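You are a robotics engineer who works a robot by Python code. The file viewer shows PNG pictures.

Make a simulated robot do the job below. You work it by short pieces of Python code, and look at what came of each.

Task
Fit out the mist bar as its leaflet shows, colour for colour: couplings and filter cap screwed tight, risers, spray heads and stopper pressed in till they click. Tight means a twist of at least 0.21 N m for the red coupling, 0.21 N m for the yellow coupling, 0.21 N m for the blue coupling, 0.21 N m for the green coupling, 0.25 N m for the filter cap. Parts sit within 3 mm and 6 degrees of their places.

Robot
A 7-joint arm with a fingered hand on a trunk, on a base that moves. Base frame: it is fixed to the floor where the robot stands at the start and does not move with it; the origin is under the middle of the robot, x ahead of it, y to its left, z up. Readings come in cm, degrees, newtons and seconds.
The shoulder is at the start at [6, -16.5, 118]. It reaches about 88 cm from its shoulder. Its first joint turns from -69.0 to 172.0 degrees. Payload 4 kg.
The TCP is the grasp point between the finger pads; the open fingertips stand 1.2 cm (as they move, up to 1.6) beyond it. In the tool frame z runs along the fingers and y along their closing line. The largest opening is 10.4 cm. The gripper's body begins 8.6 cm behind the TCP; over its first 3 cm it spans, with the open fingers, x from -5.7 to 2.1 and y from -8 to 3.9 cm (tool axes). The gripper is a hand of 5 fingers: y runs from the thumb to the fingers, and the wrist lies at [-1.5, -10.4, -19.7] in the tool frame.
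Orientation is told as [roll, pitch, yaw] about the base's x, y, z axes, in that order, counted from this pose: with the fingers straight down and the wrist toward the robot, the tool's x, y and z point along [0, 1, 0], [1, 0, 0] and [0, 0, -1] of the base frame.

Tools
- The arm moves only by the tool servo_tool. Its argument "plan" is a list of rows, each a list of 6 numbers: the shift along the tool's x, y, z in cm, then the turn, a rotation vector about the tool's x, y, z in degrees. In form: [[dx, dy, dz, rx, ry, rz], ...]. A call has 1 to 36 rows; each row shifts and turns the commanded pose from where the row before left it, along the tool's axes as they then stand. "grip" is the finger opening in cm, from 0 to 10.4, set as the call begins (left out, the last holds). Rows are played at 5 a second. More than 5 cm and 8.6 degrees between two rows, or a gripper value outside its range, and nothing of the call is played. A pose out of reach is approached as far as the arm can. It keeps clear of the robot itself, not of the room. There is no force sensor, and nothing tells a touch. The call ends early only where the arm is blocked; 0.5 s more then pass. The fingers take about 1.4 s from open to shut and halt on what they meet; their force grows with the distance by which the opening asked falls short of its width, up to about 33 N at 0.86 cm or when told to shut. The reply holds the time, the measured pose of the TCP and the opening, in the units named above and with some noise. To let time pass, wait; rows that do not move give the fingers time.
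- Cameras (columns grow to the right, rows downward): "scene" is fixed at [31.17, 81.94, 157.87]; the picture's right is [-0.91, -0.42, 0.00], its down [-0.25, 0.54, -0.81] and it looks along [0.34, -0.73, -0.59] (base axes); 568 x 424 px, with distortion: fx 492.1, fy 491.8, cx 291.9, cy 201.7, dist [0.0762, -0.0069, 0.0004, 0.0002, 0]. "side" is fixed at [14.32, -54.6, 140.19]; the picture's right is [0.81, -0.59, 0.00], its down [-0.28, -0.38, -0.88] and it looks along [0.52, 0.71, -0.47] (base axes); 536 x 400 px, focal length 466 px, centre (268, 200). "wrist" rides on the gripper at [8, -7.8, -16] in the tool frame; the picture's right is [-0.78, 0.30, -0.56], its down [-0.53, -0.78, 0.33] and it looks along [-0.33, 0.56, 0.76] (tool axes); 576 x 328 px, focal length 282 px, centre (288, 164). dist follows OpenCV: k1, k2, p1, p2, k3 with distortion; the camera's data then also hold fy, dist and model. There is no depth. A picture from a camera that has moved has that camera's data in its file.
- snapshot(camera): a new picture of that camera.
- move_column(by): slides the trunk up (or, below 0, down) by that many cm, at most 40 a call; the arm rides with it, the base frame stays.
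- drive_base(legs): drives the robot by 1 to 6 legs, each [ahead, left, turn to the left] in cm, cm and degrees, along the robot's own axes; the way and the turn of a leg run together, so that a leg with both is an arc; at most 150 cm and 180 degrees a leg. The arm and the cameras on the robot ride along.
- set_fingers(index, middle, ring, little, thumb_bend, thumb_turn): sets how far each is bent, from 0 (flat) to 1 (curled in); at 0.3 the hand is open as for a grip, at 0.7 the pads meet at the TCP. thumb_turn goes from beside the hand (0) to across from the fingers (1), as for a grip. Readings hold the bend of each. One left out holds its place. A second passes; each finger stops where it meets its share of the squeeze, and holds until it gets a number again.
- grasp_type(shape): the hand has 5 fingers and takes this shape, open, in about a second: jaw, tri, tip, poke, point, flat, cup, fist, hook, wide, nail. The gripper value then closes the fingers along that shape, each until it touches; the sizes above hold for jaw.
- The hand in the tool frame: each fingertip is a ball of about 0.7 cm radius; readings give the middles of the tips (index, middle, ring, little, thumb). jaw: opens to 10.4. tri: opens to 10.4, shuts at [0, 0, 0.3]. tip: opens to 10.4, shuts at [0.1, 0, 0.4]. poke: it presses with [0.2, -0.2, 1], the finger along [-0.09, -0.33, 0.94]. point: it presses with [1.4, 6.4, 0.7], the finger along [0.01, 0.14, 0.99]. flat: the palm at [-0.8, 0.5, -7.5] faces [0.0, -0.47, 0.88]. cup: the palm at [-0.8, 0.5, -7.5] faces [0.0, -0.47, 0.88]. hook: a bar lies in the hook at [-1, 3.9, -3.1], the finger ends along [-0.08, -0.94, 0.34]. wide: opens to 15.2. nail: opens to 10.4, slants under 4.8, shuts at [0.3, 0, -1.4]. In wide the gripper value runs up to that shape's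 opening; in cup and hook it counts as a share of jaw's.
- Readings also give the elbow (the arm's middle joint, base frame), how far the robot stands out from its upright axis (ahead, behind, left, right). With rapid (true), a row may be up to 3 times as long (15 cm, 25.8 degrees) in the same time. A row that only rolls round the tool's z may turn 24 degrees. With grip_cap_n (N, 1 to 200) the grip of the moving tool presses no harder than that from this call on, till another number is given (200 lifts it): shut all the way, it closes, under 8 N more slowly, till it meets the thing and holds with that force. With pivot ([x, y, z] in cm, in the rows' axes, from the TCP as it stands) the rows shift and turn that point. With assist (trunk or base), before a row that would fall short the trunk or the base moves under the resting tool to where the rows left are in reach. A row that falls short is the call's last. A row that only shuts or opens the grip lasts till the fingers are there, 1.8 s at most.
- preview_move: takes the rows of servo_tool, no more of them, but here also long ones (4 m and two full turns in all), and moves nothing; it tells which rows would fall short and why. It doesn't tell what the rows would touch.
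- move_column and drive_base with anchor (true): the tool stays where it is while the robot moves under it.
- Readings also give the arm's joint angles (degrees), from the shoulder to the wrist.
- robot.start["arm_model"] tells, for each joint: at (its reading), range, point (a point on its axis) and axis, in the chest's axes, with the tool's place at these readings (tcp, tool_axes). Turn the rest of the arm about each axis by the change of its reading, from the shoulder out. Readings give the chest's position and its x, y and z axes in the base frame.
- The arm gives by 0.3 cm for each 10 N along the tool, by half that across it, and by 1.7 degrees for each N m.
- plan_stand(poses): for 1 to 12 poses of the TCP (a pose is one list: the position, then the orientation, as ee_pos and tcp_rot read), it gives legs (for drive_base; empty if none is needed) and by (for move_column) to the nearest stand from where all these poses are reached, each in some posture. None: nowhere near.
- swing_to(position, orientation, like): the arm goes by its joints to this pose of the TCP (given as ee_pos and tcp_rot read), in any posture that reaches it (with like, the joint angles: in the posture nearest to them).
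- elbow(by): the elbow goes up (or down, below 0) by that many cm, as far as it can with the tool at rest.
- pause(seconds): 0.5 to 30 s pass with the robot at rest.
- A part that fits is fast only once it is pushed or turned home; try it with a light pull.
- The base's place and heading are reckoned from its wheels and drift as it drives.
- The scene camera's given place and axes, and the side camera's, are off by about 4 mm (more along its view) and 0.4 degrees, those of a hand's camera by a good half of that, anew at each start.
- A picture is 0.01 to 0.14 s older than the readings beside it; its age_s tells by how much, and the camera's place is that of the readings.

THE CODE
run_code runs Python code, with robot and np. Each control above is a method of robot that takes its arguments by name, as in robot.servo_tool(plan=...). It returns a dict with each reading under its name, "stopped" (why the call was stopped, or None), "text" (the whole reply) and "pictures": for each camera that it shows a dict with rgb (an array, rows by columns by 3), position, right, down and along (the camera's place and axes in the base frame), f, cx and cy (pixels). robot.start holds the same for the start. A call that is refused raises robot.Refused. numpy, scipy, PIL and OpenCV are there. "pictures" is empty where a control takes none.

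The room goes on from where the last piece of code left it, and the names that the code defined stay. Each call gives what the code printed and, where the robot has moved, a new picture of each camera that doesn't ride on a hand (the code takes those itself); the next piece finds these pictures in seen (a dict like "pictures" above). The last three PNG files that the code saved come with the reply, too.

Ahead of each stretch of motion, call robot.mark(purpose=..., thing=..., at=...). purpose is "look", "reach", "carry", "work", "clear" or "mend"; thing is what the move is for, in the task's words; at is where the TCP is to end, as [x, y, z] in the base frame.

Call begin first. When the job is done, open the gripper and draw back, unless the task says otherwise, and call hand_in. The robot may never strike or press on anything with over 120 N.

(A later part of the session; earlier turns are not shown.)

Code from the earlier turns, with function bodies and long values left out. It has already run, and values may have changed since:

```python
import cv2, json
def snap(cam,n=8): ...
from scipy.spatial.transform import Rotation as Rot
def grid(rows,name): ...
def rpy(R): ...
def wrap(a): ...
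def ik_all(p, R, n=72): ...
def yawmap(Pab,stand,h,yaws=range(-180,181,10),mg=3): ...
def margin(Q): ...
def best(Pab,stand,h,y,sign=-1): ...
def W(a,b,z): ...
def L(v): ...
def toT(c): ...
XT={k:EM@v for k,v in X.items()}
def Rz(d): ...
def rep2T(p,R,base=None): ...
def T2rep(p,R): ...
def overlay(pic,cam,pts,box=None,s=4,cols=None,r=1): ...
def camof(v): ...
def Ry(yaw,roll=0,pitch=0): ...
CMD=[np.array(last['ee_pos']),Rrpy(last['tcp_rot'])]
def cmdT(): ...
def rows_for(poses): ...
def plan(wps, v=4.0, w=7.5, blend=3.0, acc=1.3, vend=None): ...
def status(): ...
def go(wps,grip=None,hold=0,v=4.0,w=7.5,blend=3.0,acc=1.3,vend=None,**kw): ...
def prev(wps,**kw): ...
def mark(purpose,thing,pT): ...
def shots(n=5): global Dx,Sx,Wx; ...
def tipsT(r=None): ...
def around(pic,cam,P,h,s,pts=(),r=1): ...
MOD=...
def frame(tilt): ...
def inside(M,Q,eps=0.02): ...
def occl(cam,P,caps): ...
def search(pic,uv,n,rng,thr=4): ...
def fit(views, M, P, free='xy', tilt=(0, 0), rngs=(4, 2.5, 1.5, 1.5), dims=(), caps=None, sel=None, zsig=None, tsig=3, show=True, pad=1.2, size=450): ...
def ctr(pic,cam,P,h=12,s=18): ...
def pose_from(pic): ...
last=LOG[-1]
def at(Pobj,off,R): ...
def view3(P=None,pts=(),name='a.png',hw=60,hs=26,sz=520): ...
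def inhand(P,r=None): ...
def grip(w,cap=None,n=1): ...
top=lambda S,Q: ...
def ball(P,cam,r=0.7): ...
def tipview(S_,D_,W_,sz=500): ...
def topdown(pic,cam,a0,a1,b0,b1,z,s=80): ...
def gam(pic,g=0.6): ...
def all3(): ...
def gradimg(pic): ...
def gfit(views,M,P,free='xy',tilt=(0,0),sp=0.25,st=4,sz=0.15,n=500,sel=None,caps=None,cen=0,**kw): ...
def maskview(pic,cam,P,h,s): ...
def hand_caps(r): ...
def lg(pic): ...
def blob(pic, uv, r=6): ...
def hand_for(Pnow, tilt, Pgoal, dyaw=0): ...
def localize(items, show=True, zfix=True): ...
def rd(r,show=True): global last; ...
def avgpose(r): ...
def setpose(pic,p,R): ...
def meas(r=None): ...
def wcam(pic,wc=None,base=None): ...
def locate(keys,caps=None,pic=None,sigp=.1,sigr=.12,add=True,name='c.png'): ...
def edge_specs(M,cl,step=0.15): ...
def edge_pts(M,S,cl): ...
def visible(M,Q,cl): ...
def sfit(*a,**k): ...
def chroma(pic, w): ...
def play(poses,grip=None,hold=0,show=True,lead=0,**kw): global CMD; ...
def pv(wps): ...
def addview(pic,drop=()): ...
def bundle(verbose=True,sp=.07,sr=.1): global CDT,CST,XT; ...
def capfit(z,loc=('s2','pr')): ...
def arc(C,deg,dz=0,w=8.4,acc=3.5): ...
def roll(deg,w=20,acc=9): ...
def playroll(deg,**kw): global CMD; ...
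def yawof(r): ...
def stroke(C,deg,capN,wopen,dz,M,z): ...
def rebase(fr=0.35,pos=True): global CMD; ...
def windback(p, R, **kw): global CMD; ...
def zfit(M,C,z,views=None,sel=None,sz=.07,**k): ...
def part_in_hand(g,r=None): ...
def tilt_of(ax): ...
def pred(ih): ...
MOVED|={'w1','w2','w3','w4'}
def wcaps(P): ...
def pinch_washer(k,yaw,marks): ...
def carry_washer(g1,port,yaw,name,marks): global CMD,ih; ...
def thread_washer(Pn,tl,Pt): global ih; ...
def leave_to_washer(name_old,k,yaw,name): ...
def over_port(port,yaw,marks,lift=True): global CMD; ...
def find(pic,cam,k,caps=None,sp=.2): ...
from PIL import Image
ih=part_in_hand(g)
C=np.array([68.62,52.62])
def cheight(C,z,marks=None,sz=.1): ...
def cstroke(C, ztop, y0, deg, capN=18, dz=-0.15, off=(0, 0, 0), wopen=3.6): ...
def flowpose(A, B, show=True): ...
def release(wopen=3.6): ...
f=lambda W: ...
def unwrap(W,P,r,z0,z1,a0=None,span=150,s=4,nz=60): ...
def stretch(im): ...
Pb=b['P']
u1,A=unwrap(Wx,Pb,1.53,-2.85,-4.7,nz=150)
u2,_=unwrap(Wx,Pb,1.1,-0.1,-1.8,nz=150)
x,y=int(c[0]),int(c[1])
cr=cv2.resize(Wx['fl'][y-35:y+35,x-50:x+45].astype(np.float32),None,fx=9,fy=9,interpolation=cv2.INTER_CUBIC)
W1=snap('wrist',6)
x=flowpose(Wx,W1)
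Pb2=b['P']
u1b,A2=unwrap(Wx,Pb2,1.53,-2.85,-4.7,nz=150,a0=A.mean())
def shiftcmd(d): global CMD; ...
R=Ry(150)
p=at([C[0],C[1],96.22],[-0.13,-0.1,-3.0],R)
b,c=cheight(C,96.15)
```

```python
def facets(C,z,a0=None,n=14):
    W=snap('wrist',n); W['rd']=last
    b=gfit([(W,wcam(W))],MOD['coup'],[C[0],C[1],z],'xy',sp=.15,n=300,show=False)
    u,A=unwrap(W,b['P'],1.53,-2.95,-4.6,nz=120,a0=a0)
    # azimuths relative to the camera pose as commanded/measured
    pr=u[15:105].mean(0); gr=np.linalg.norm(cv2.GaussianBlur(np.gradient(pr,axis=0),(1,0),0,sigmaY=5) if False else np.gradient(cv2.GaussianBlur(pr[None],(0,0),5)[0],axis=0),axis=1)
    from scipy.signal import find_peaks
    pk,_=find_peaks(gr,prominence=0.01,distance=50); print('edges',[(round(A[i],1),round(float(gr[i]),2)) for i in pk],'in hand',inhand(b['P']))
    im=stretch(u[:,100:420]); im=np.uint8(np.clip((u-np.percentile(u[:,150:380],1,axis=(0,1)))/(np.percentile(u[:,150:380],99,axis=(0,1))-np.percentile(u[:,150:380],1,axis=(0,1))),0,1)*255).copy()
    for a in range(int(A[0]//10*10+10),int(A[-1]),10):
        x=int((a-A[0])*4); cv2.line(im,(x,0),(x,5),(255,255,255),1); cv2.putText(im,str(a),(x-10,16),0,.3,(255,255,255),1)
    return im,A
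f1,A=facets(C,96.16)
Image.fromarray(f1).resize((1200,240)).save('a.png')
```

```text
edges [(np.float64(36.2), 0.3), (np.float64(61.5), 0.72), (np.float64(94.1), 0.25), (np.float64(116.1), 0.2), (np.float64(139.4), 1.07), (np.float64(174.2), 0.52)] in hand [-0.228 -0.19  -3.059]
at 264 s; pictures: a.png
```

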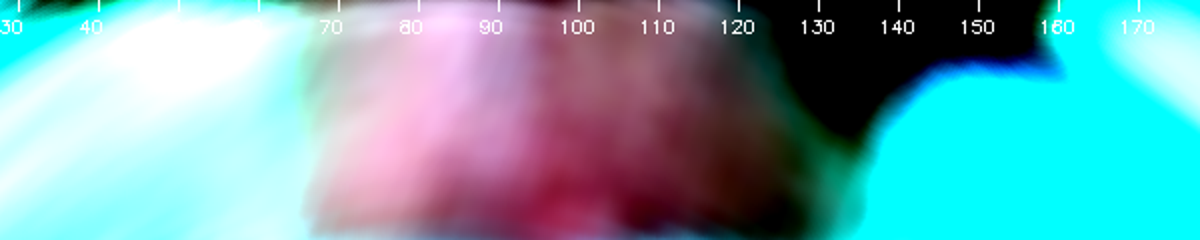

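```python
R=Ry(150); p=at([C[0],C[1],96.16],[-0.13,-0.1,-3.0],R)+[-0.05,0.02,0]
windback(p,R); grip(0,20); a0=last
f0,_=facets(C,96.16)
play(arc(C+[-0.05,0.02],-195,-0.07))
shots(8)
b,c=cheight(C,96.08)
grid([b['ims']],'a.png')
tq=release()
f2,A=facets(C,96.1)
Image.fromarray(np.vstack([f0,f2])).resize((1200,480)).save('b.png')
```

```text
t 266.9 T [68.492 52.642 93.23 ] [ -0.374  -0.569 150.376] err [0.073 0.064 0.07 ] [0.608 0.308 0.374] w 3.58 stop None 
 q [71.3, 4.9, -89.9, 47.2, 112.7, -88.7, -111.7] chest z 131.89 tips [[0.89, 2.53, 0.38], [-0.89, 2.46, 0.43], [-0.03, -2.64, 0.27]]
t 267.9 T [68.564 52.651 93.259] [ -0.045   0.031 150.238] err [0.145 0.074 0.099] [ 0.023 -0.049  0.239] w 2.51 stop None 
 q [71.4, 4.8, -90.1, 47.3, 112.4, -88.5, -111.3] chest z 131.89 tips [[0.92, 1.65, 0.4], [-0.92, 1.92, 0.48], [0.0, -2.23, 0.29]]
edges [(np.float64(-140.4), 0.44), (np.float64(-115.9), 1.31), (np.float64(-102.1), 0.22), (np.float64(-83.5), 0.63), (np.float64(-61.3), 0.36), (np.float64(-43.2), 5.59), (np.float64(-18.2), 2.34)] in hand [-0.064 -0.019 -2.901]
t 273.4 T [68.81  52.516 93.094] [  0.174  -0.001 -44.713] err [ 0.077 -0.146  0.004] [ 0.123 -0.124  0.287] w 1.97 stop None 
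 q [56.0, 5.4, -80.8, 84.2, 22.3, -108.7, 114.1] chest z 132.06 tips [[0.94, 1.51, 0.33], [-0.92, 1.64, 0.3], [0.0, -2.1, 0.33]]
top: all views [68.673 52.541 96.085]  fixed cams z 96.11
t 274.9 T [68.969 52.712 93.217] [ -0.09    0.095 -44.867] err [0.236 0.051 0.127] [0.003 0.13  0.133] w 3.51 stop None 
 q [56.1, 5.2, -80.6, 84.0, 22.4, -108.9, 113.9] chest z 131.95 tips [[0.92, 2.51, 0.45], [-0.89, 2.51, 0.46], [-0.02, -2.56, 0.26]]
flow: shift [0.087 0.12  0.028] turn [-0.219  0.296 -0.755] n 309 mad 0.28
==> spring back readings 0.15 deg, pictures 0.76 deg -> 0.44 N m
edges [(np.float64(23.5), 0.97), (np.float64(53.0), 0.72), (np.float64(68.3), 0.31), (np.float64(86.1), 0.43), (np.float64(102.3), 0.27), (np.float64(124.4), 1.32), (np.float64(144.7), 0.42), (np.float64(159.7), 0.96)] in hand [-0.322 -0.096 -2.883]
at 275 s; pictures: scene, side, a.png, b.png
```

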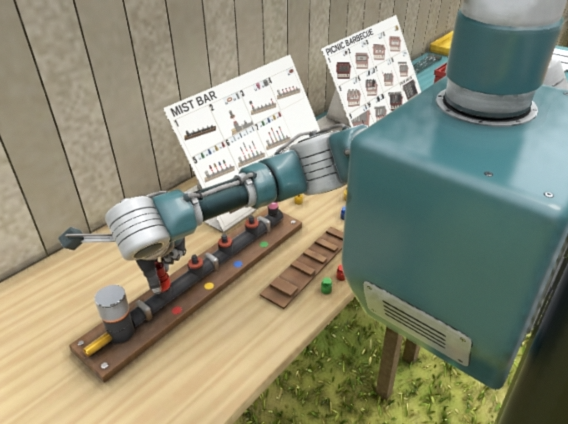

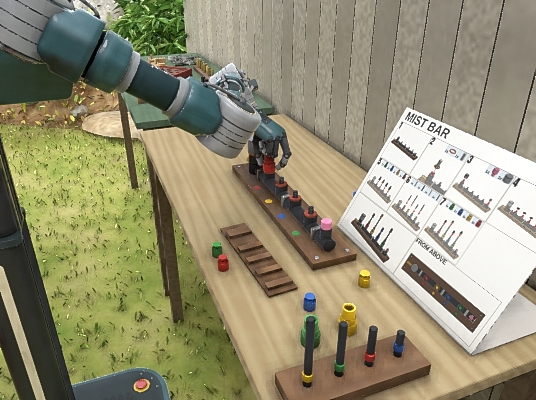

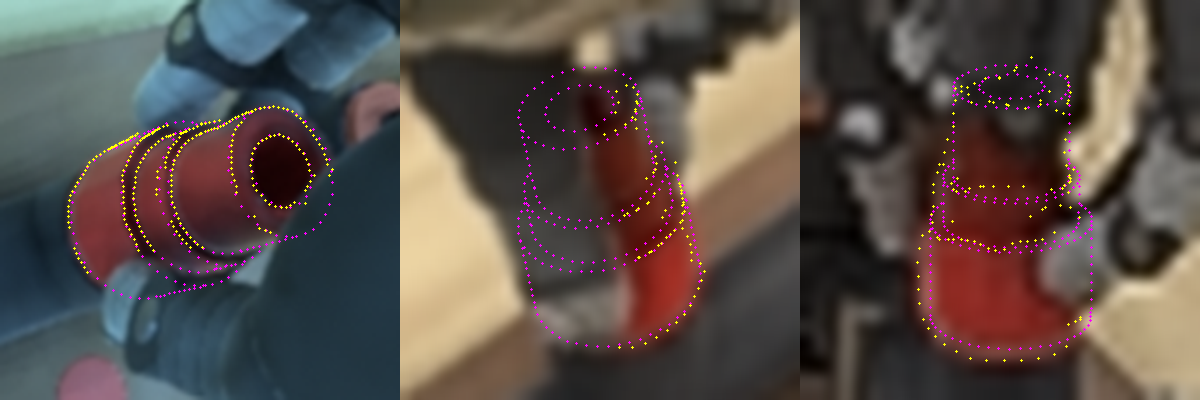

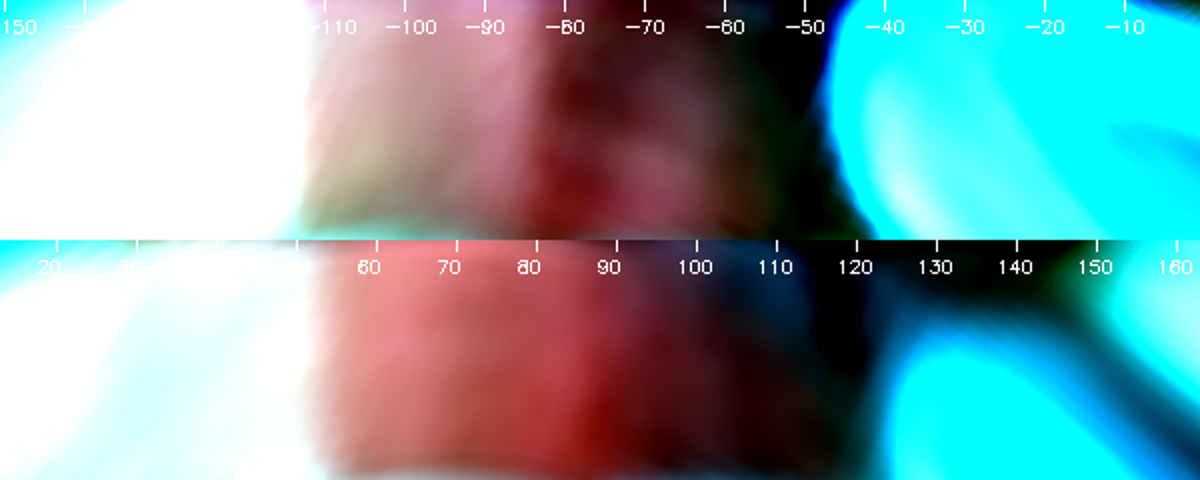

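```python
R=Ry(150); p=at([C[0],C[1],96.05],[-0.13,-0.1,-3.0],R)+[-0.08,-0.02,-0.05]
windback(p,R); grip(0,20); a0=last
f0,_=facets(C,96.09)
play(arc(C+[-0.08,-0.02],-165,-0.05))
shots(8)
b,c=cheight(C,96.03)
grid([b['ims']],'a.png')
f1,A=facets(C,96.03)
Image.fromarray(np.vstack([f0,f1])).resize((1200,480)).save('b.png')
```

```text
t 277.9 T [68.651 52.605 93.192] [  0.056  -0.44  150.433] err [0.262 0.067 0.192] [0.17  0.409 0.433] w 3.49 stop None 
 q [70.9, 4.5, -88.9, 46.5, 111.6, -89.4, -111.6] chest z 132.0 tips [[0.92, 2.51, 0.45], [-0.84, 2.55, 0.41], [-0.02, -2.56, 0.26]]
t 279.2 T [68.696 52.578 93.116] [  0.167  -0.083 150.191] err [0.308 0.04  0.116] [-0.103  0.155  0.191] w 2.25 stop None 
 q [71.0, 4.5, -89.1, 46.5, 111.4, -89.3, -111.3] chest z 132.0 tips [[0.75, 1.75, 0.37], [-0.85, 1.88, 0.39], [0.11, -1.88, 0.27]]
edges [(np.float64(-142.7), 0.4), (np.float64(-126.2), 1.21), (np.float64(-109.9), 0.26), (np.float64(-96.6), 0.45), (np.float64(-72.6), 0.23), (np.float64(-50.5), 4.7), (np.float64(-29.3), 2.68), (np.float64(-2.2), 0.39)] in hand [-0.069  0.182 -2.974]
t 284.0 T [68.703 53.005 93.073] [  0.631   0.216 -14.171] err [0.033 0.305 0.123] [0.665 0.05  0.828] w 2.07 stop None 
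 q [59.3, 15.1, -86.8, 95.6, 23.2, -90.3, 94.9] chest z 132.03 tips [[0.9, 1.41, 0.27], [-1.0, 1.9, 0.48], [-0.52, -2.04, 0.29]]
top: all views [68.656 52.655 96.028]  fixed cams z 96.02
edges [(np.float64(57.9), 0.73), (np.float64(86.4), 0.35), (np.float64(122.5), 0.24), (np.float64(137.3), 0.42), (np.float64(154.0), 3.13), (np.float64(178.8), 1.73)] in hand [-0.312  0.028 -2.961]
at 284 s; pictures: scene, side, a.png, b.png
```

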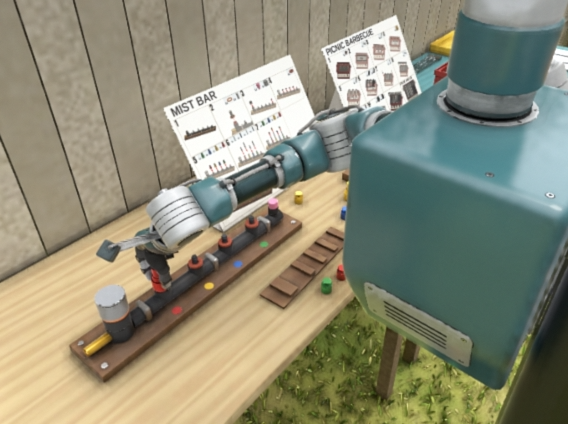

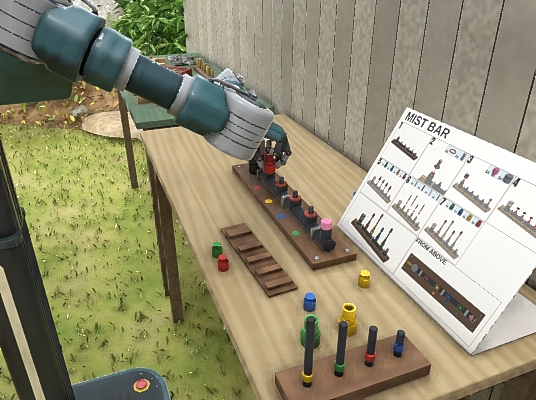

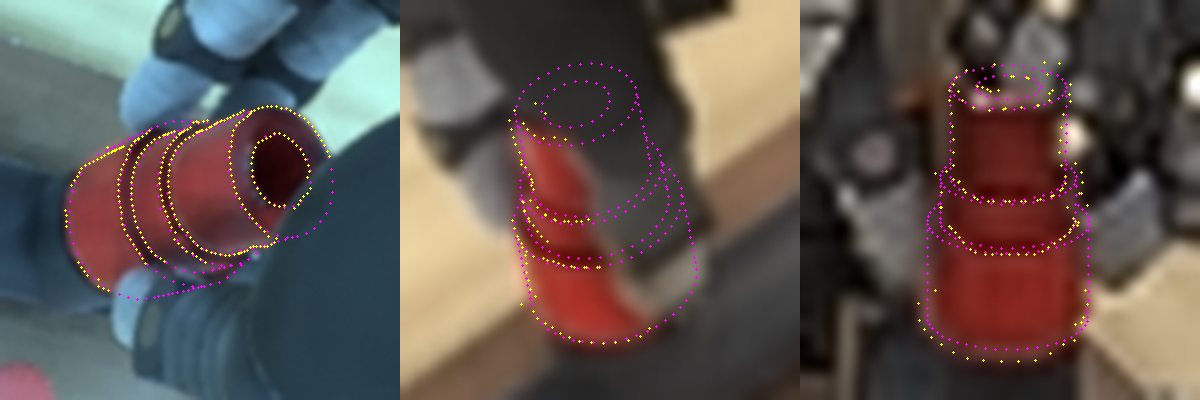

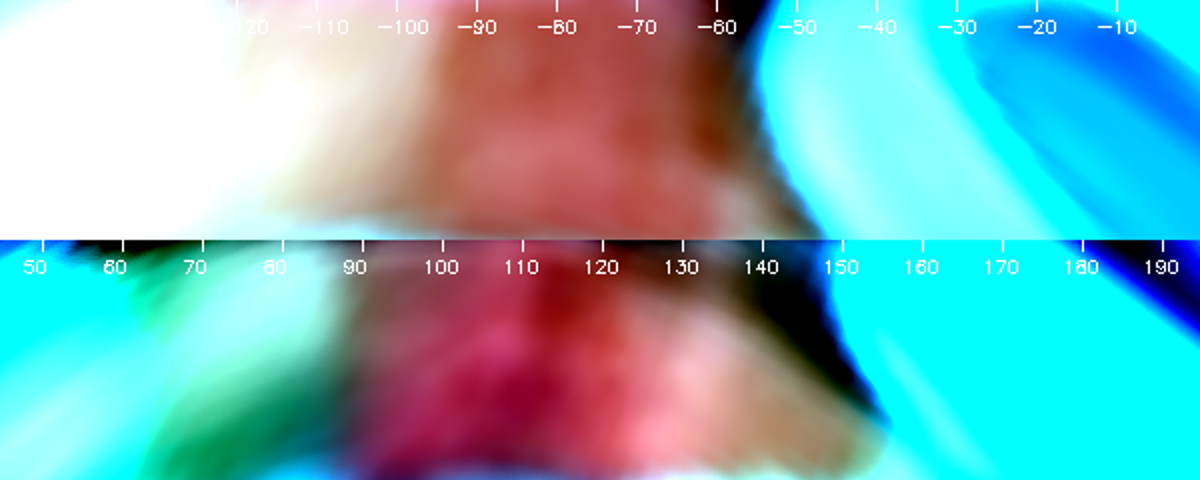

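```python
tq=release()
f1,A=facets(C,96.03)
Image.fromarray(np.vstack([f0,f1])).resize((1200,480)).save('b.png')
```

```text
t 285.5 T [68.943 52.784 93.102] [  0.026   0.186 -14.673] err [0.273 0.084 0.152] [0.072 0.173 0.327] w 3.65 stop None 
 q [59.4, 14.8, -86.7, 95.1, 23.3, -91.0, 94.7] chest z 132.03 tips [[0.84, 2.55, 0.35], [-0.89, 2.49, 0.42], [0.0, -2.57, 0.31]]
flow: shift [ 0.288 -0.19   0.023] turn [-0.617 -0.06  -0.808] n 169 mad 0.45
==> spring back readings 0.50 deg, pictures 0.81 deg -> 0.48 N m
edges [(np.float64(59.3), 1.35), (np.float64(88.4), 0.34), (np.float64(103.2), 0.06), (np.float64(122.4), 0.75), (np.float64(135.2), 0.26), (np.float64(155.2), 1.8), (np.float64(170.8), 0.52), (np.float64(188.3), 0.32)] in hand [-0.199 -0.233 -2.927]
at 285 s; pictures: scene, side, b.png
```

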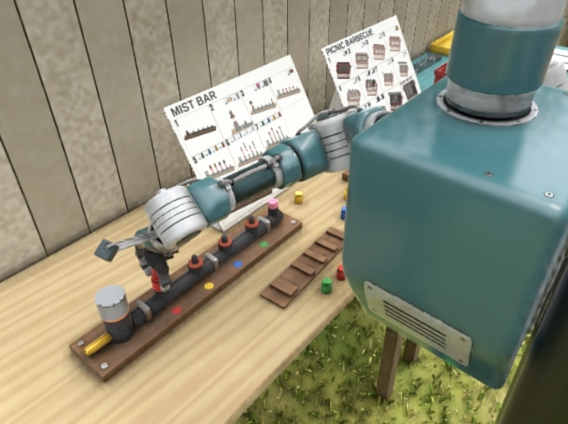

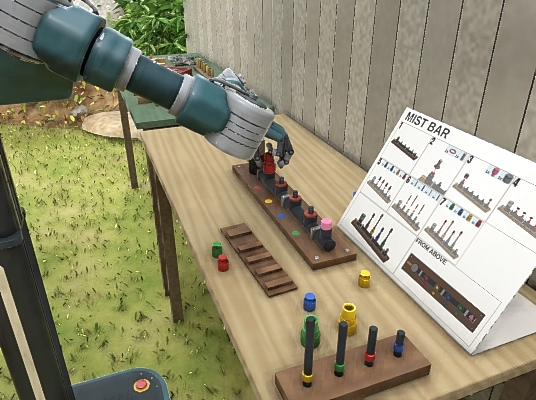

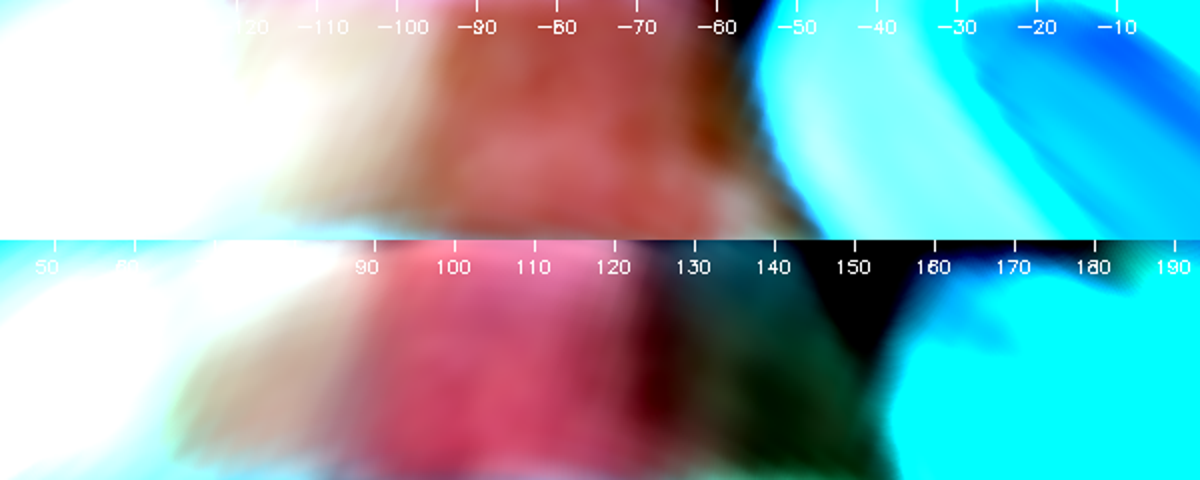

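```python
grip(0,26)
play(arc(C+[-0.1,0],-20,0,w=4,acc=2))
tq=release()
f2,A=facets(C,96.03,a0=A.mean())
Image.fromarray(np.vstack([f1,f2])).resize((1200,480)).save('b.png')
```

```text
t 287.3 T [68.896 52.794 93.064] [  0.001   0.286 -14.66 ] err [0.226 0.094 0.114] [0.074 0.276 0.34 ] w 2.09 stop None 
 q [59.4, 14.8, -86.7, 94.9, 23.4, -90.9, 94.6] chest z 132.01 tips [[0.91, 1.41, 0.36], [-0.85, 1.7, 0.33], [-0.1, -2.24, 0.31]]
t 289.2 T [69.094 52.831 93.043] [ -0.194  -0.019 -34.008] err [0.405 0.187 0.093] [-0.17   0.094  0.992] w 1.8 stop None 
 q [57.6, 8.5, -83.4, 88.3, 22.9, -103.1, 107.5] chest z 131.92 tips [[0.92, 1.29, 0.23], [-0.87, 1.66, 0.42], [-0.62, -2.25, 0.2]]
t 291.4 T [69.096 52.78  93.161] [ -0.166  -0.071 -34.67 ] err [0.408 0.136 0.211] [-0.177  0.036  0.33 ] w 3.74 stop None 
 q [57.5, 8.3, -83.3, 88.1, 22.8, -103.6, 107.9] chest z 131.93 tips [[0.91, 2.39, 0.38], [-0.86, 2.45, 0.36], [-0.11, -2.54, 0.28]]
flow: shift [ 0.055 -0.185  0.012] turn [-0.029 -0.101 -0.648] n 261 mad 0.10
==> spring back readings 0.66 deg, pictures 0.65 deg -> 0.38 N m
edges [(np.float64(53.8), 0.8), (np.float64(81.4), 0.22), (np.float64(104.2), 0.19), (np.float64(131.7), 1.88), (np.float64(144.7), 0.4), (np.float64(172.5), 0.12), (np.float64(190.3), 0.86)] in hand [-0.362 -0.188 -2.868]
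at 291 s; pictures: scene, side, b.png
```

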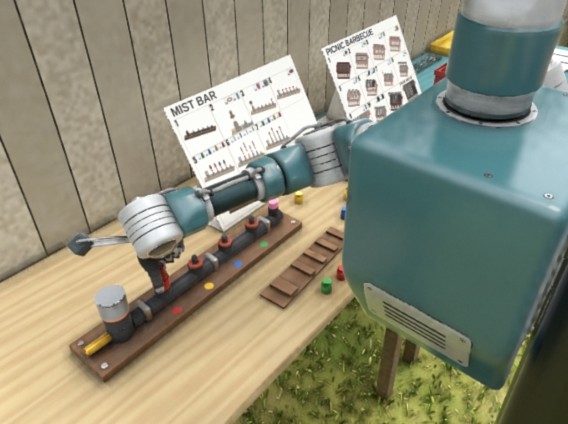

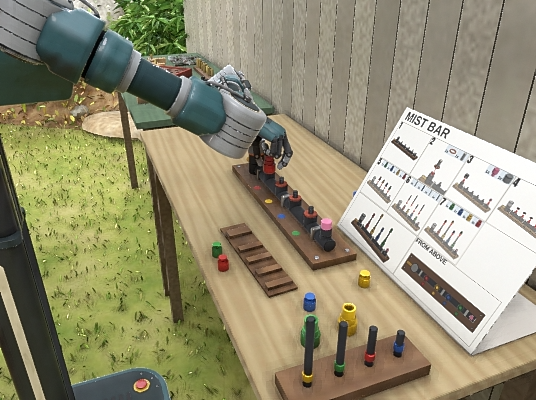

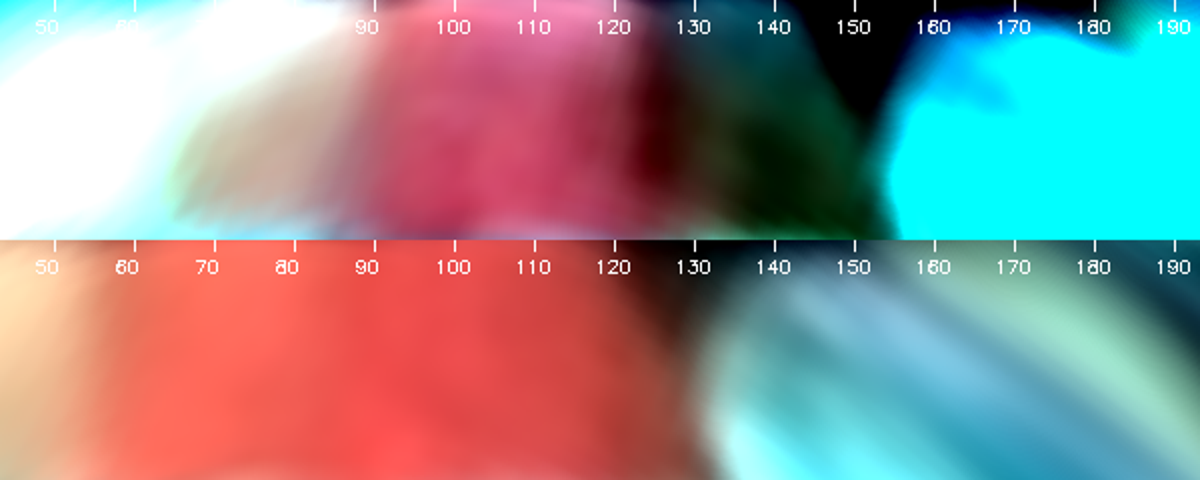

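```python
XT['Cr']=np.array([68.62,52.63,96.02])
def sync(f=0.7):
    p,R=rep2T(*avgpose(last)); pc,Rc=cmdT(); shiftcmd(f*(p-pc))
    global CMD
    rv=Rot.from_matrix(R@Rc.T).as_rotvec(); p2,_=cmdT(); CMD=list(T2rep(p2,Rot.from_rotvec(rv*f*0.6).as_matrix()@Rc))
sync()
OFFC=[-0.1,-0.1,-2.95]
yp=-8
pg_=at(XT['cy'],OFFC,Ry(yp)); p0,R0=cmdT()
W1=[(p0+[0,0,6.5],R0),(pg_+[0,1,9],Ry(yp)),(pg_,Ry(yp))]
Cy=XT['py'][:2]
pv(W1+[(pg_+[0,0.5,10],Ry(yp))]+[(at([*Cy,98],OFFC,Ry(140)),Ry(140))]+[(at([*Cy,96.3],OFFC,Ry(y)),Ry(y)) for y in (140,40,-55,60,190,60,-55)])
print(len(plan(W1,blend=5)))
```

```text
Traceback (most recent call last):
  File "code109", line 12, in <module>
    pv(W1+[(pg_+[0,0.5,10],Ry(yp))]+[(at([*Cy,98],OFFC,Ry(140)),Ry(140))]+[(at([*Cy,96.3],OFFC,Ry(y)),Ry(y)) for y in (140,40,-55,60,190,60,-55)])
    ~~^^^^^^^^^^^^^^^^^^^^^^^^^^^^^^^^^^^^^^^^^^^^^^^^^^^^^^^^^^^^^^^^^^^^^^^^^^^^^^^^^^^^^^^^^^^^^^^^^^^^^^^^^^^^^^^^^^^^^^^^^^^^^^^^^^^^^^^^^^^^
  File "code41", line 14, in pv
    print(len(ps),robot.preview_move(plan=rows_for(ps)[0])['text'].split('fingertips')[0])
                  ~~~~~~~~~~~~~~~~~~^^^^^^^^^^^^^^^^^^^^^^
Refused: the rows must be a list of 1 to 36 entries
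at 291 s; pictures: none, as the robot has not moved
```

```python
pv(W1+[(pg_+[0,0.5,10],Ry(yp))]+[(at([*Cy,98],OFFC,Ry(140)),Ry(140))]+[(at([*Cy,96.3],OFFC,Ry(y)),Ry(y)) for y in (50,-55)])
pv([(at([*Cy,96.3],OFFC,Ry(y)),Ry(y)) for y in (-55,65,185,65,-55)])
pv([(at([*Cy,96.3],OFFC,Ry(y)),Ry(y)) for y in (-55,65,185,200,215)])
pv([(at([*Cy,96.3],OFFC,Ry(y)),Ry(y)) for y in (-55,-60,-65,-70,-75,-80)])
print(len(plan(W1,blend=5)))
```

```text
19 every row is in reach

19 every row is in reach

12 every row is in reach

6 every row is in reach

20
at 291 s; pictures: scene, side
```

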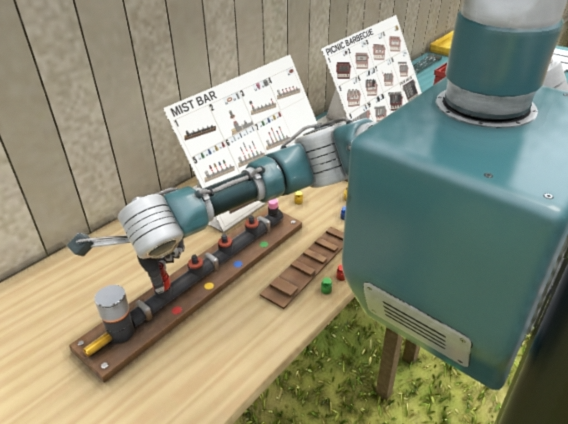

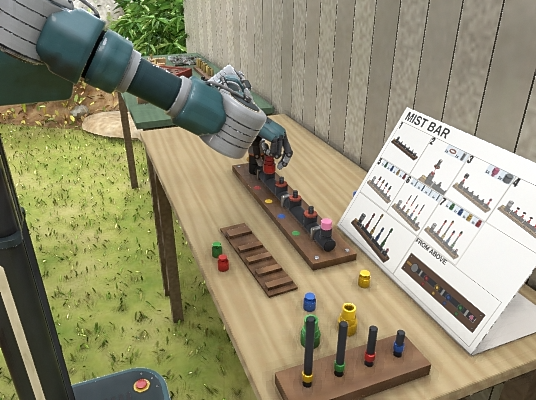

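```python
mark('reach','yellow coupling',pg_)
go(W1,grip=4.2,blend=5,vend=0.7)
shots(6)
g=gfit([all3()[0]],MOD['coup'],XT['cy'],'xy',sp=.25); print('in hand',inhand(g['P']))
Image.fromarray(np.uint8(Wx['rgb'])).resize((1152,656),Image.LANCZOS).save('w.png')
grid([g['ims']],'a.png')
```

```text
t 295.9 T [61.936  0.429 86.989] [ 0.268  0.009 -7.817] err [ 0.115 -0.049 -0.052] [ 0.267 -0.028  0.183] w 4.24 stop None 
 q [41.3, 81.6, -80.9, 93.2, 40.1, -21.1, 55.6] chest z 132.14 tips [[0.91, 2.74, 0.39], [-0.93, 2.79, 0.41], [-0.06, -2.96, 0.34]]
fit [61.713  0.436 89.991] tilt [0. 0.] dims [] n [373] mad 0.34
in hand [-0.009 -0.222 -3.002]
at 296 s; pictures: scene, side, w.png, a.png
```

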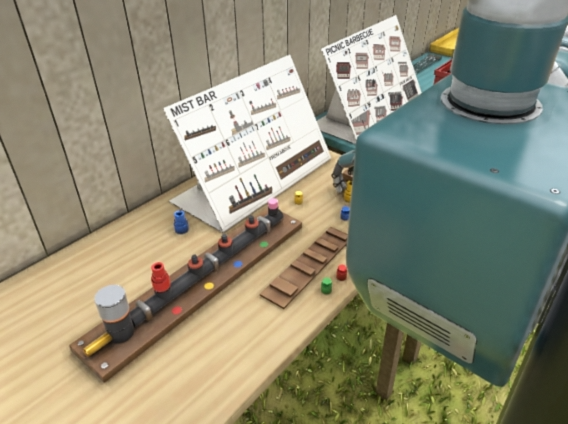

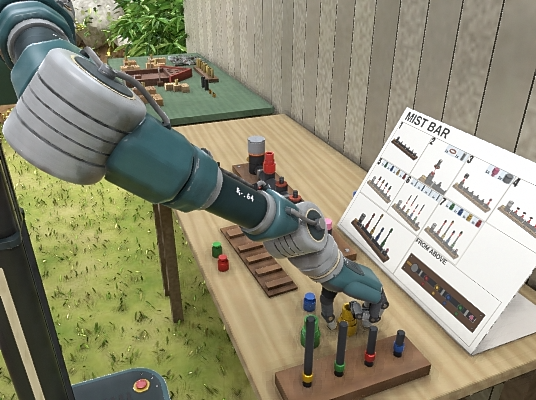

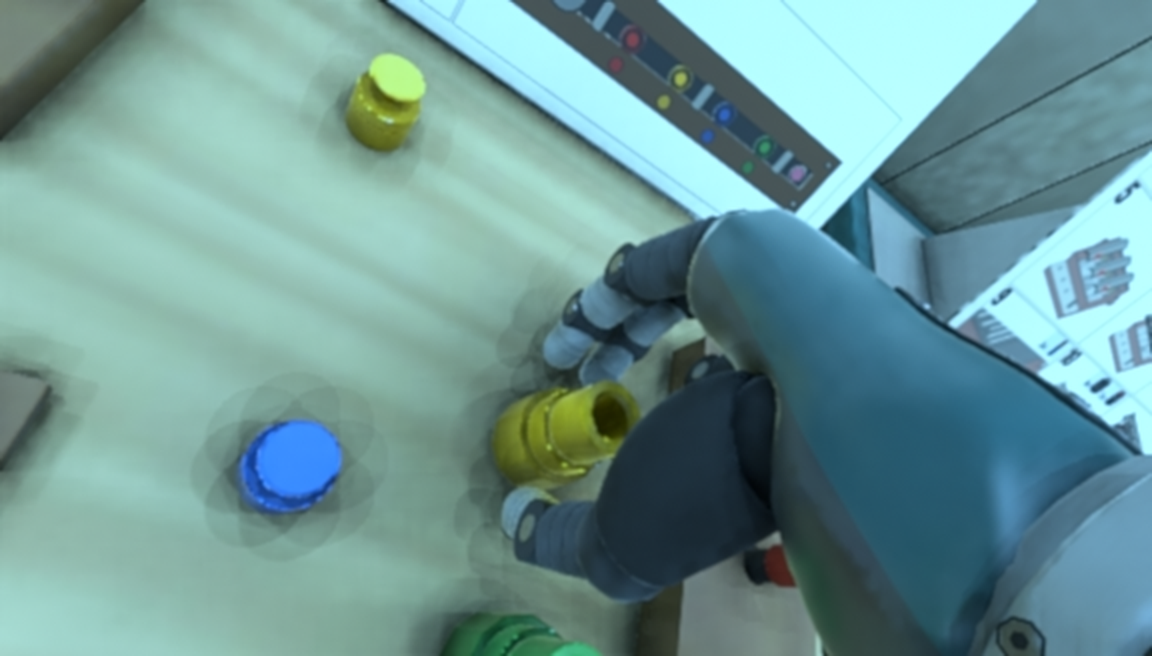

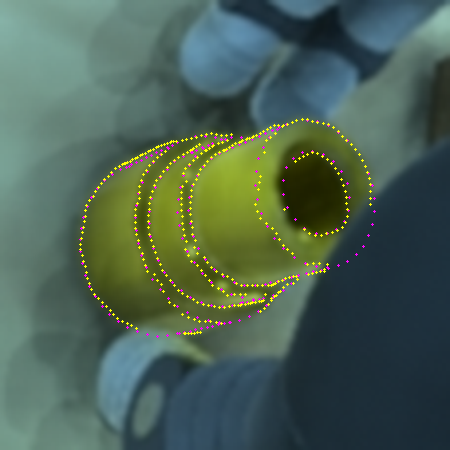

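```python
grip(0,10)
def carry_coup(key,port,name,y0=140,via=None):
    global ih
    shots(5); g=gfit(all3()[:1],MOD['coup'],XT[key],'xyt',st=2,cen=-3.3); ih=part_in_hand(g); print(ih); MOVED.add(key)
    C=XT[port][:2]; ph=at([C[0],C[1],98.25],[-0.12,-0.08,ih[0][2]],Ry(y0)); p0,R0=cmdT(); mark('carry',name,ph-[0,0,1.6])
    W=(via or [(p0+[0,0.3,9.5],R0)])+[(ph+[-0.6,-2.0,2.6],Ry(y0-3)),(ph,Ry(y0))]
    go(W,blend=5,vend=0.8,w=8.0)
    shots(6)
    Image.fromarray(np.uint8(Wx['rgb'])).resize((1152,656),Image.LANCZOS).save('w.png')
carry_coup('cy','py','yellow coupling')
```

```text
t 297.2 T [61.935  0.416 87.006] [ 0.286  0.042 -7.947] err [ 0.114 -0.062 -0.035] [0.289 0.002 0.053] w 2.72 stop None 
 q [41.3, 81.6, -80.8, 93.2, 39.9, -21.2, 55.8] chest z 132.14 tips [[0.85, 1.9, 0.42], [-0.88, 1.78, 0.43], [-0.01, -2.37, 0.28]]
fit [61.772  0.46  89.991] tilt [-0.58  -1.551] dims [] n [313] mad 0.29
(array([ 0.036, -0.17 , -2.984]), array([ 0.011, -0.029, -1.   ]))
t 302.7 T [68.613 44.404 95.181] [ -0.379   0.024 139.975] err [ 0.118 -0.184 -0.085] [ 0.275 -0.262 -0.025] w 2.43 stop None 
 q [68.6, 21.0, -81.5, 63.4, 108.3, -87.7, -101.6] chest z 132.13 tips [[0.9, 1.8, 0.37], [-0.98, 1.72, 0.38], [0.03, -2.2, 0.24]]
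at 303 s; pictures: scene, side, w.png
```

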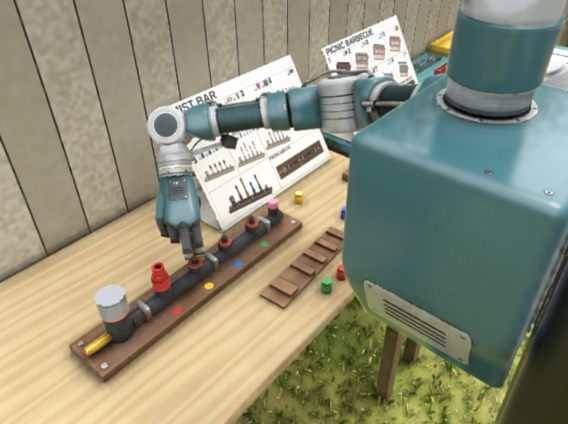

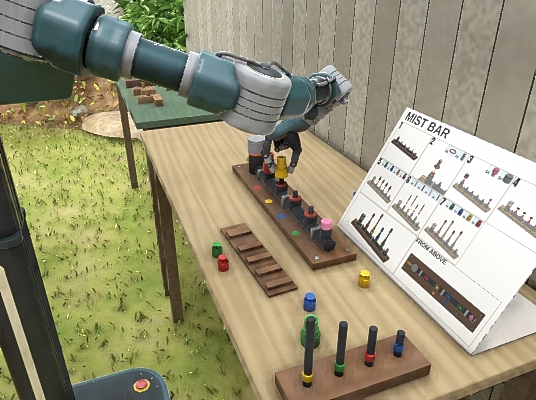

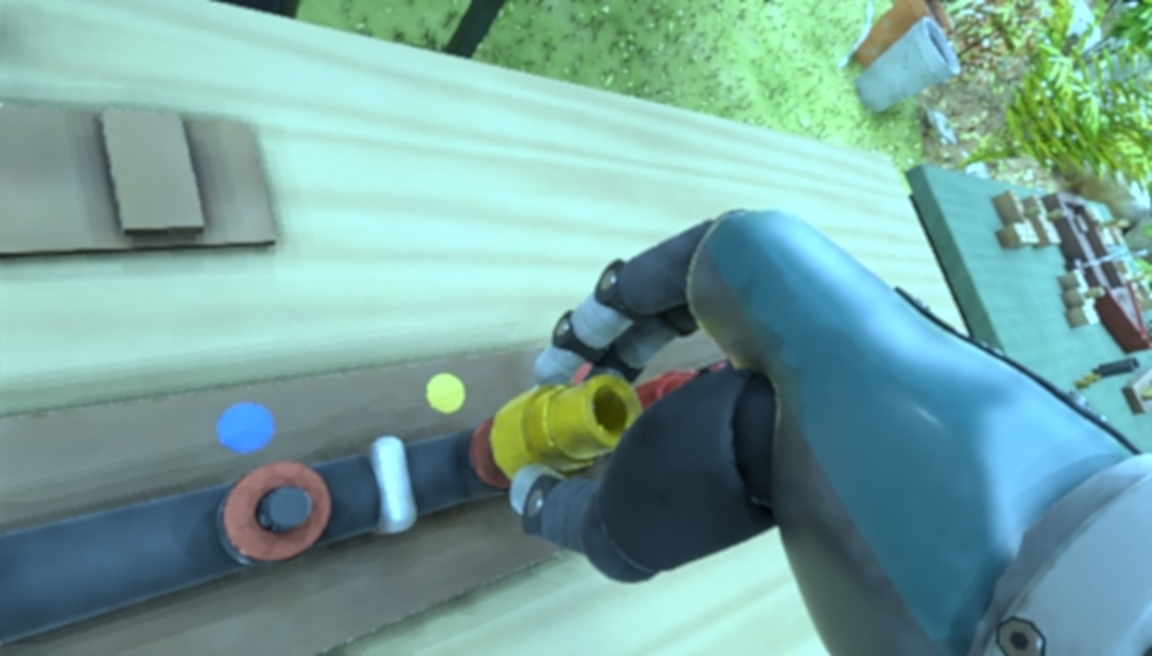

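```python
def meas_coup(marks,sz=.08):
    global g,ih
    locate(marks,name=None)
    P0,t0=pred(ih)
    g=gfit([all3()[0],all3()[2]],MOD['coup'],P0,'xyzt',tilt=t0,st=2.5,sz=sz,cen=-3.3,zsig=.1)
    g1=gfit([all3()[0]],MOD['coup'],g['P'],'xyt',tilt=g['tilt'],st=1,sp=.1,cen=-3.3)
    print('bottom',g['P']+frame(g['tilt'])@[0,0,-4.75],g1['P']+frame(g1['tilt'])@[0,0,-4.75]); print(part_in_hand(g))
    grid([g['ims']+g1['ims']],'a.png')
meas_coup(['dy','db','pb'])
```

```text
located [68.522 44.528 95.249] [ -0.293  -0.027 140.01 ] shift [-0.091  0.124  0.068 -0.032  0.094  0.035] res {'dy': 0.25, 'db': 0.58, 'pb': 1.09}
  minus cmd [ 0.027 -0.06  -0.017] [ 0.242 -0.167  0.01 ]
fit [68.481 44.552 98.103] tilt [-1.035 -0.431] dims [] n [309, 141] mad 0.31
fit [68.478 44.551 98.103] tilt [-1.136 -0.641] dims [] n [307] mad 0.33
bottom [68.517 44.467 93.354] [68.531 44.457 93.354]
(array([-0.007,  0.048, -2.854]), array([-0.014,  0.018, -1.   ]))
at 303 s; pictures: a.png
```

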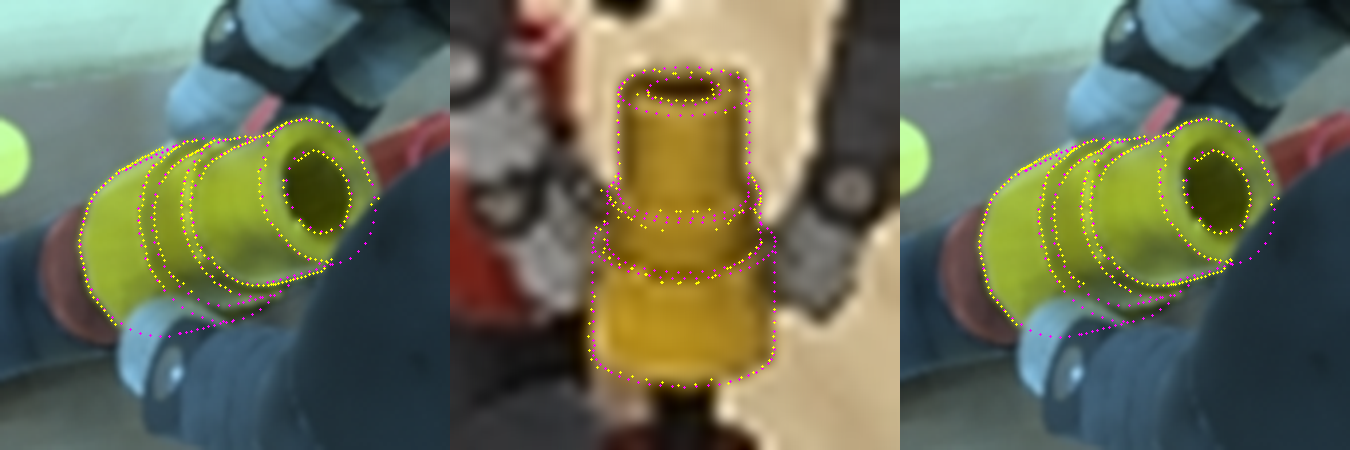

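```python
def set_coup(port,name,marks):
    global ih,g,C
    ih=part_in_hand(g); C=XT[port][:2].copy(); rebase()
    p1,R1=hand_for(g['P'],g['tilt'],[C[0],C[1],97.75]); p2=p1-[0,0,1.33]
    R1c=R1@meas()[1].T@cmdT()[1]; mark('carry',name,p2)
    go([(p1,R1c),(p2,R1c)],v=0.45,acc=0.3,blend=0.15)
    shots(6); locate(marks,name=None)
    P0,t0=pred(ih)
    g=gfit([all3()[0],all3()[2]],MOD['coup'],P0,'xyzt',tilt=t0,st=2,sz=.15,cen=-3.3,zsig=.15)
    print('bottom',g['P']+frame(g['tilt'])@[0,0,-4.75]); print(part_in_hand(g))
    grid([g['ims']],'a.png')
set_coup('py','yellow coupling',['dy','db','pb'])
```

```text
t 304.0 T [68.711 44.696 93.766] [ -0.544  -0.96  139.986] err [0.057 0.04  0.2  ] [-0.085  0.013 -0.021] w 2.44 stop None 
 q [67.1, 19.5, -81.3, 59.7, 108.2, -87.6, -104.3] chest z 132.12 tips [[0.88, 1.88, 0.4], [-0.88, 1.77, 0.4], [-0.04, -2.11, 0.31]]
located [68.668 44.688 93.781] [ -0.525  -1.032 139.984] shift [-0.044 -0.008  0.015  0.031  0.068 -0.002] res {'dy': 0.2, 'db': 0.51, 'pb': 0.8}
  minus cmd [0.014 0.032 0.215] [-0.054  0.081 -0.023]
fit [68.608 44.71  96.63 ] tilt [-0.717  0.095] dims [] n [303, 140] mad 0.32
bottom [68.6   44.651 91.88 ]
(array([-0.004,  0.111, -2.847]), array([-0.02 ,  0.025, -0.999]))
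at 304 s; pictures: scene, side, a.png
```

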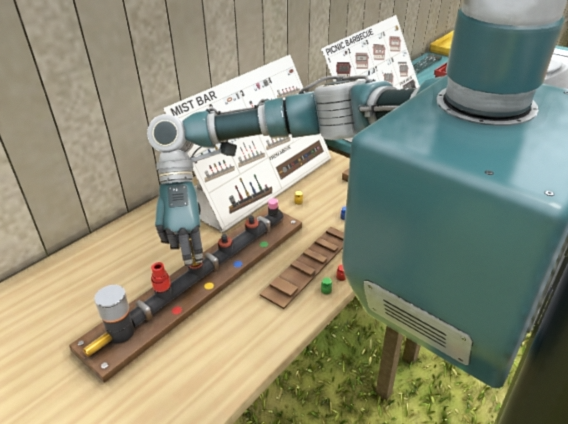

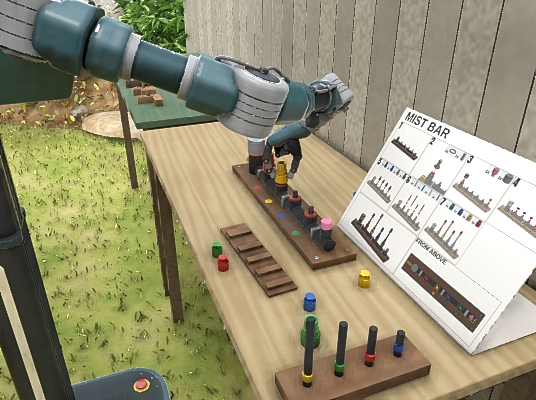

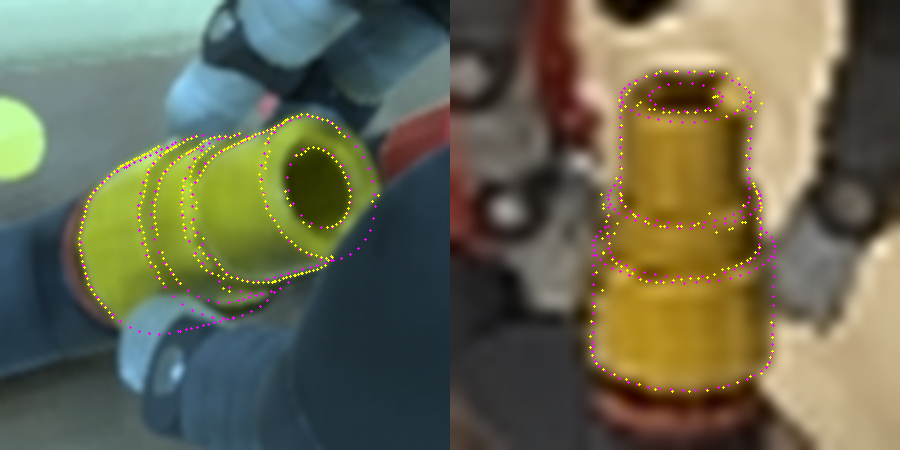

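```python
def report(C,z):
    shots(5); b,c=cheight(C,z); print('   thumb x',last['fingertips'][4][0],' yaw lag %.2f'%(((yawof(last)-rpy(cmdT()[1])[2])+180)%360-180)); return b
def rewind(C,ztop,y0,capN=18):
    grip(3.6); sync()
    R=Ry(y0); windback(at([C[0],C[1],ztop],[-0.12,-0.08,-3.0],R),R); grip(0,capN)
mark('work','yellow coupling',cmdT()[0])
play(arc(C,-195,0.0),grip=0,grip_cap_n=16)
b1=report(C,96.52)
rewind(C,96.52,175); play(arc(C,-230,-0.13))
b2=report(C,96.39)
grid([b1['ims'],b2['ims']],'a.png')
```

```text
t 309.6 T [68.708 44.613 93.607] [ -0.566  -1.298 -55.156] err [0.1   0.006 0.041] [-0.21  -0.21  -0.163] w 2.44 stop None 
 q [52.0, 13.8, -74.3, 90.9, 19.4, -115.3, 116.0] chest z 132.1 tips [[0.71, 1.8, 0.4], [-0.9, 1.68, 0.3], [-0.06, -2.11, 0.2]]
top: all views [68.725 44.633 96.518]  fixed cams z 96.54
   thumb x -0.06  yaw lag -0.16
t 311.1 T [68.843 44.7   93.634] [ -0.652  -0.987 -55.011] err [0.235 0.093 0.068] [-0.005  0.038 -0.02 ] w 3.58 stop None 
 q [52.1, 13.8, -74.2, 90.8, 19.7, -115.1, 115.8] chest z 132.07 tips [[0.9, 2.34, 0.38], [-0.87, 2.46, 0.41], [0.0, -2.64, 0.3]]
t 314.4 T [68.555 44.469 93.484] [ -0.166  -0.053 174.928] err [ 0.011 -0.047 -0.036] [ 0.17   0.039 -0.072] w 3.6 stop None 
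 q [74.2, 9.5, -95.2, 50.2, 109.4, -99.9, -134.3] chest z 131.9 tips [[0.85, 2.47, 0.44], [-0.87, 2.46, 0.41], [0.0, -2.64, 0.3]]
t 315.5 T [68.552 44.425 93.456] [ -0.049  -0.05  174.79 ] err [ 0.008 -0.091 -0.064] [ 0.054  0.046 -0.21 ] w 2.4 stop None 
 q [74.2, 9.4, -95.2, 50.1, 109.3, -99.9, -134.1] chest z 131.9 tips [[0.88, 1.59, 0.34], [-0.89, 1.73, 0.48], [0.02, -2.29, 0.33]]
t 321.8 T [68.864 44.627 93.373] [  0.281   0.184 -55.126] err [ 0.086 -0.005 -0.017] [ 0.312 -0.125 -0.126] w 2.1 stop None 
 q [53.7, 15.1, -76.2, 91.7, 22.9, -113.4, 118.4] chest z 131.97 tips [[0.88, 1.59, 0.34], [-0.89, 1.73, 0.48], [0.03, -2.07, 0.14]]
top: all views [68.755 44.608 96.33 ]  fixed cams z 96.40
   thumb x 0.03  yaw lag -0.13
at 322 s; pictures: scene, side, a.png
```

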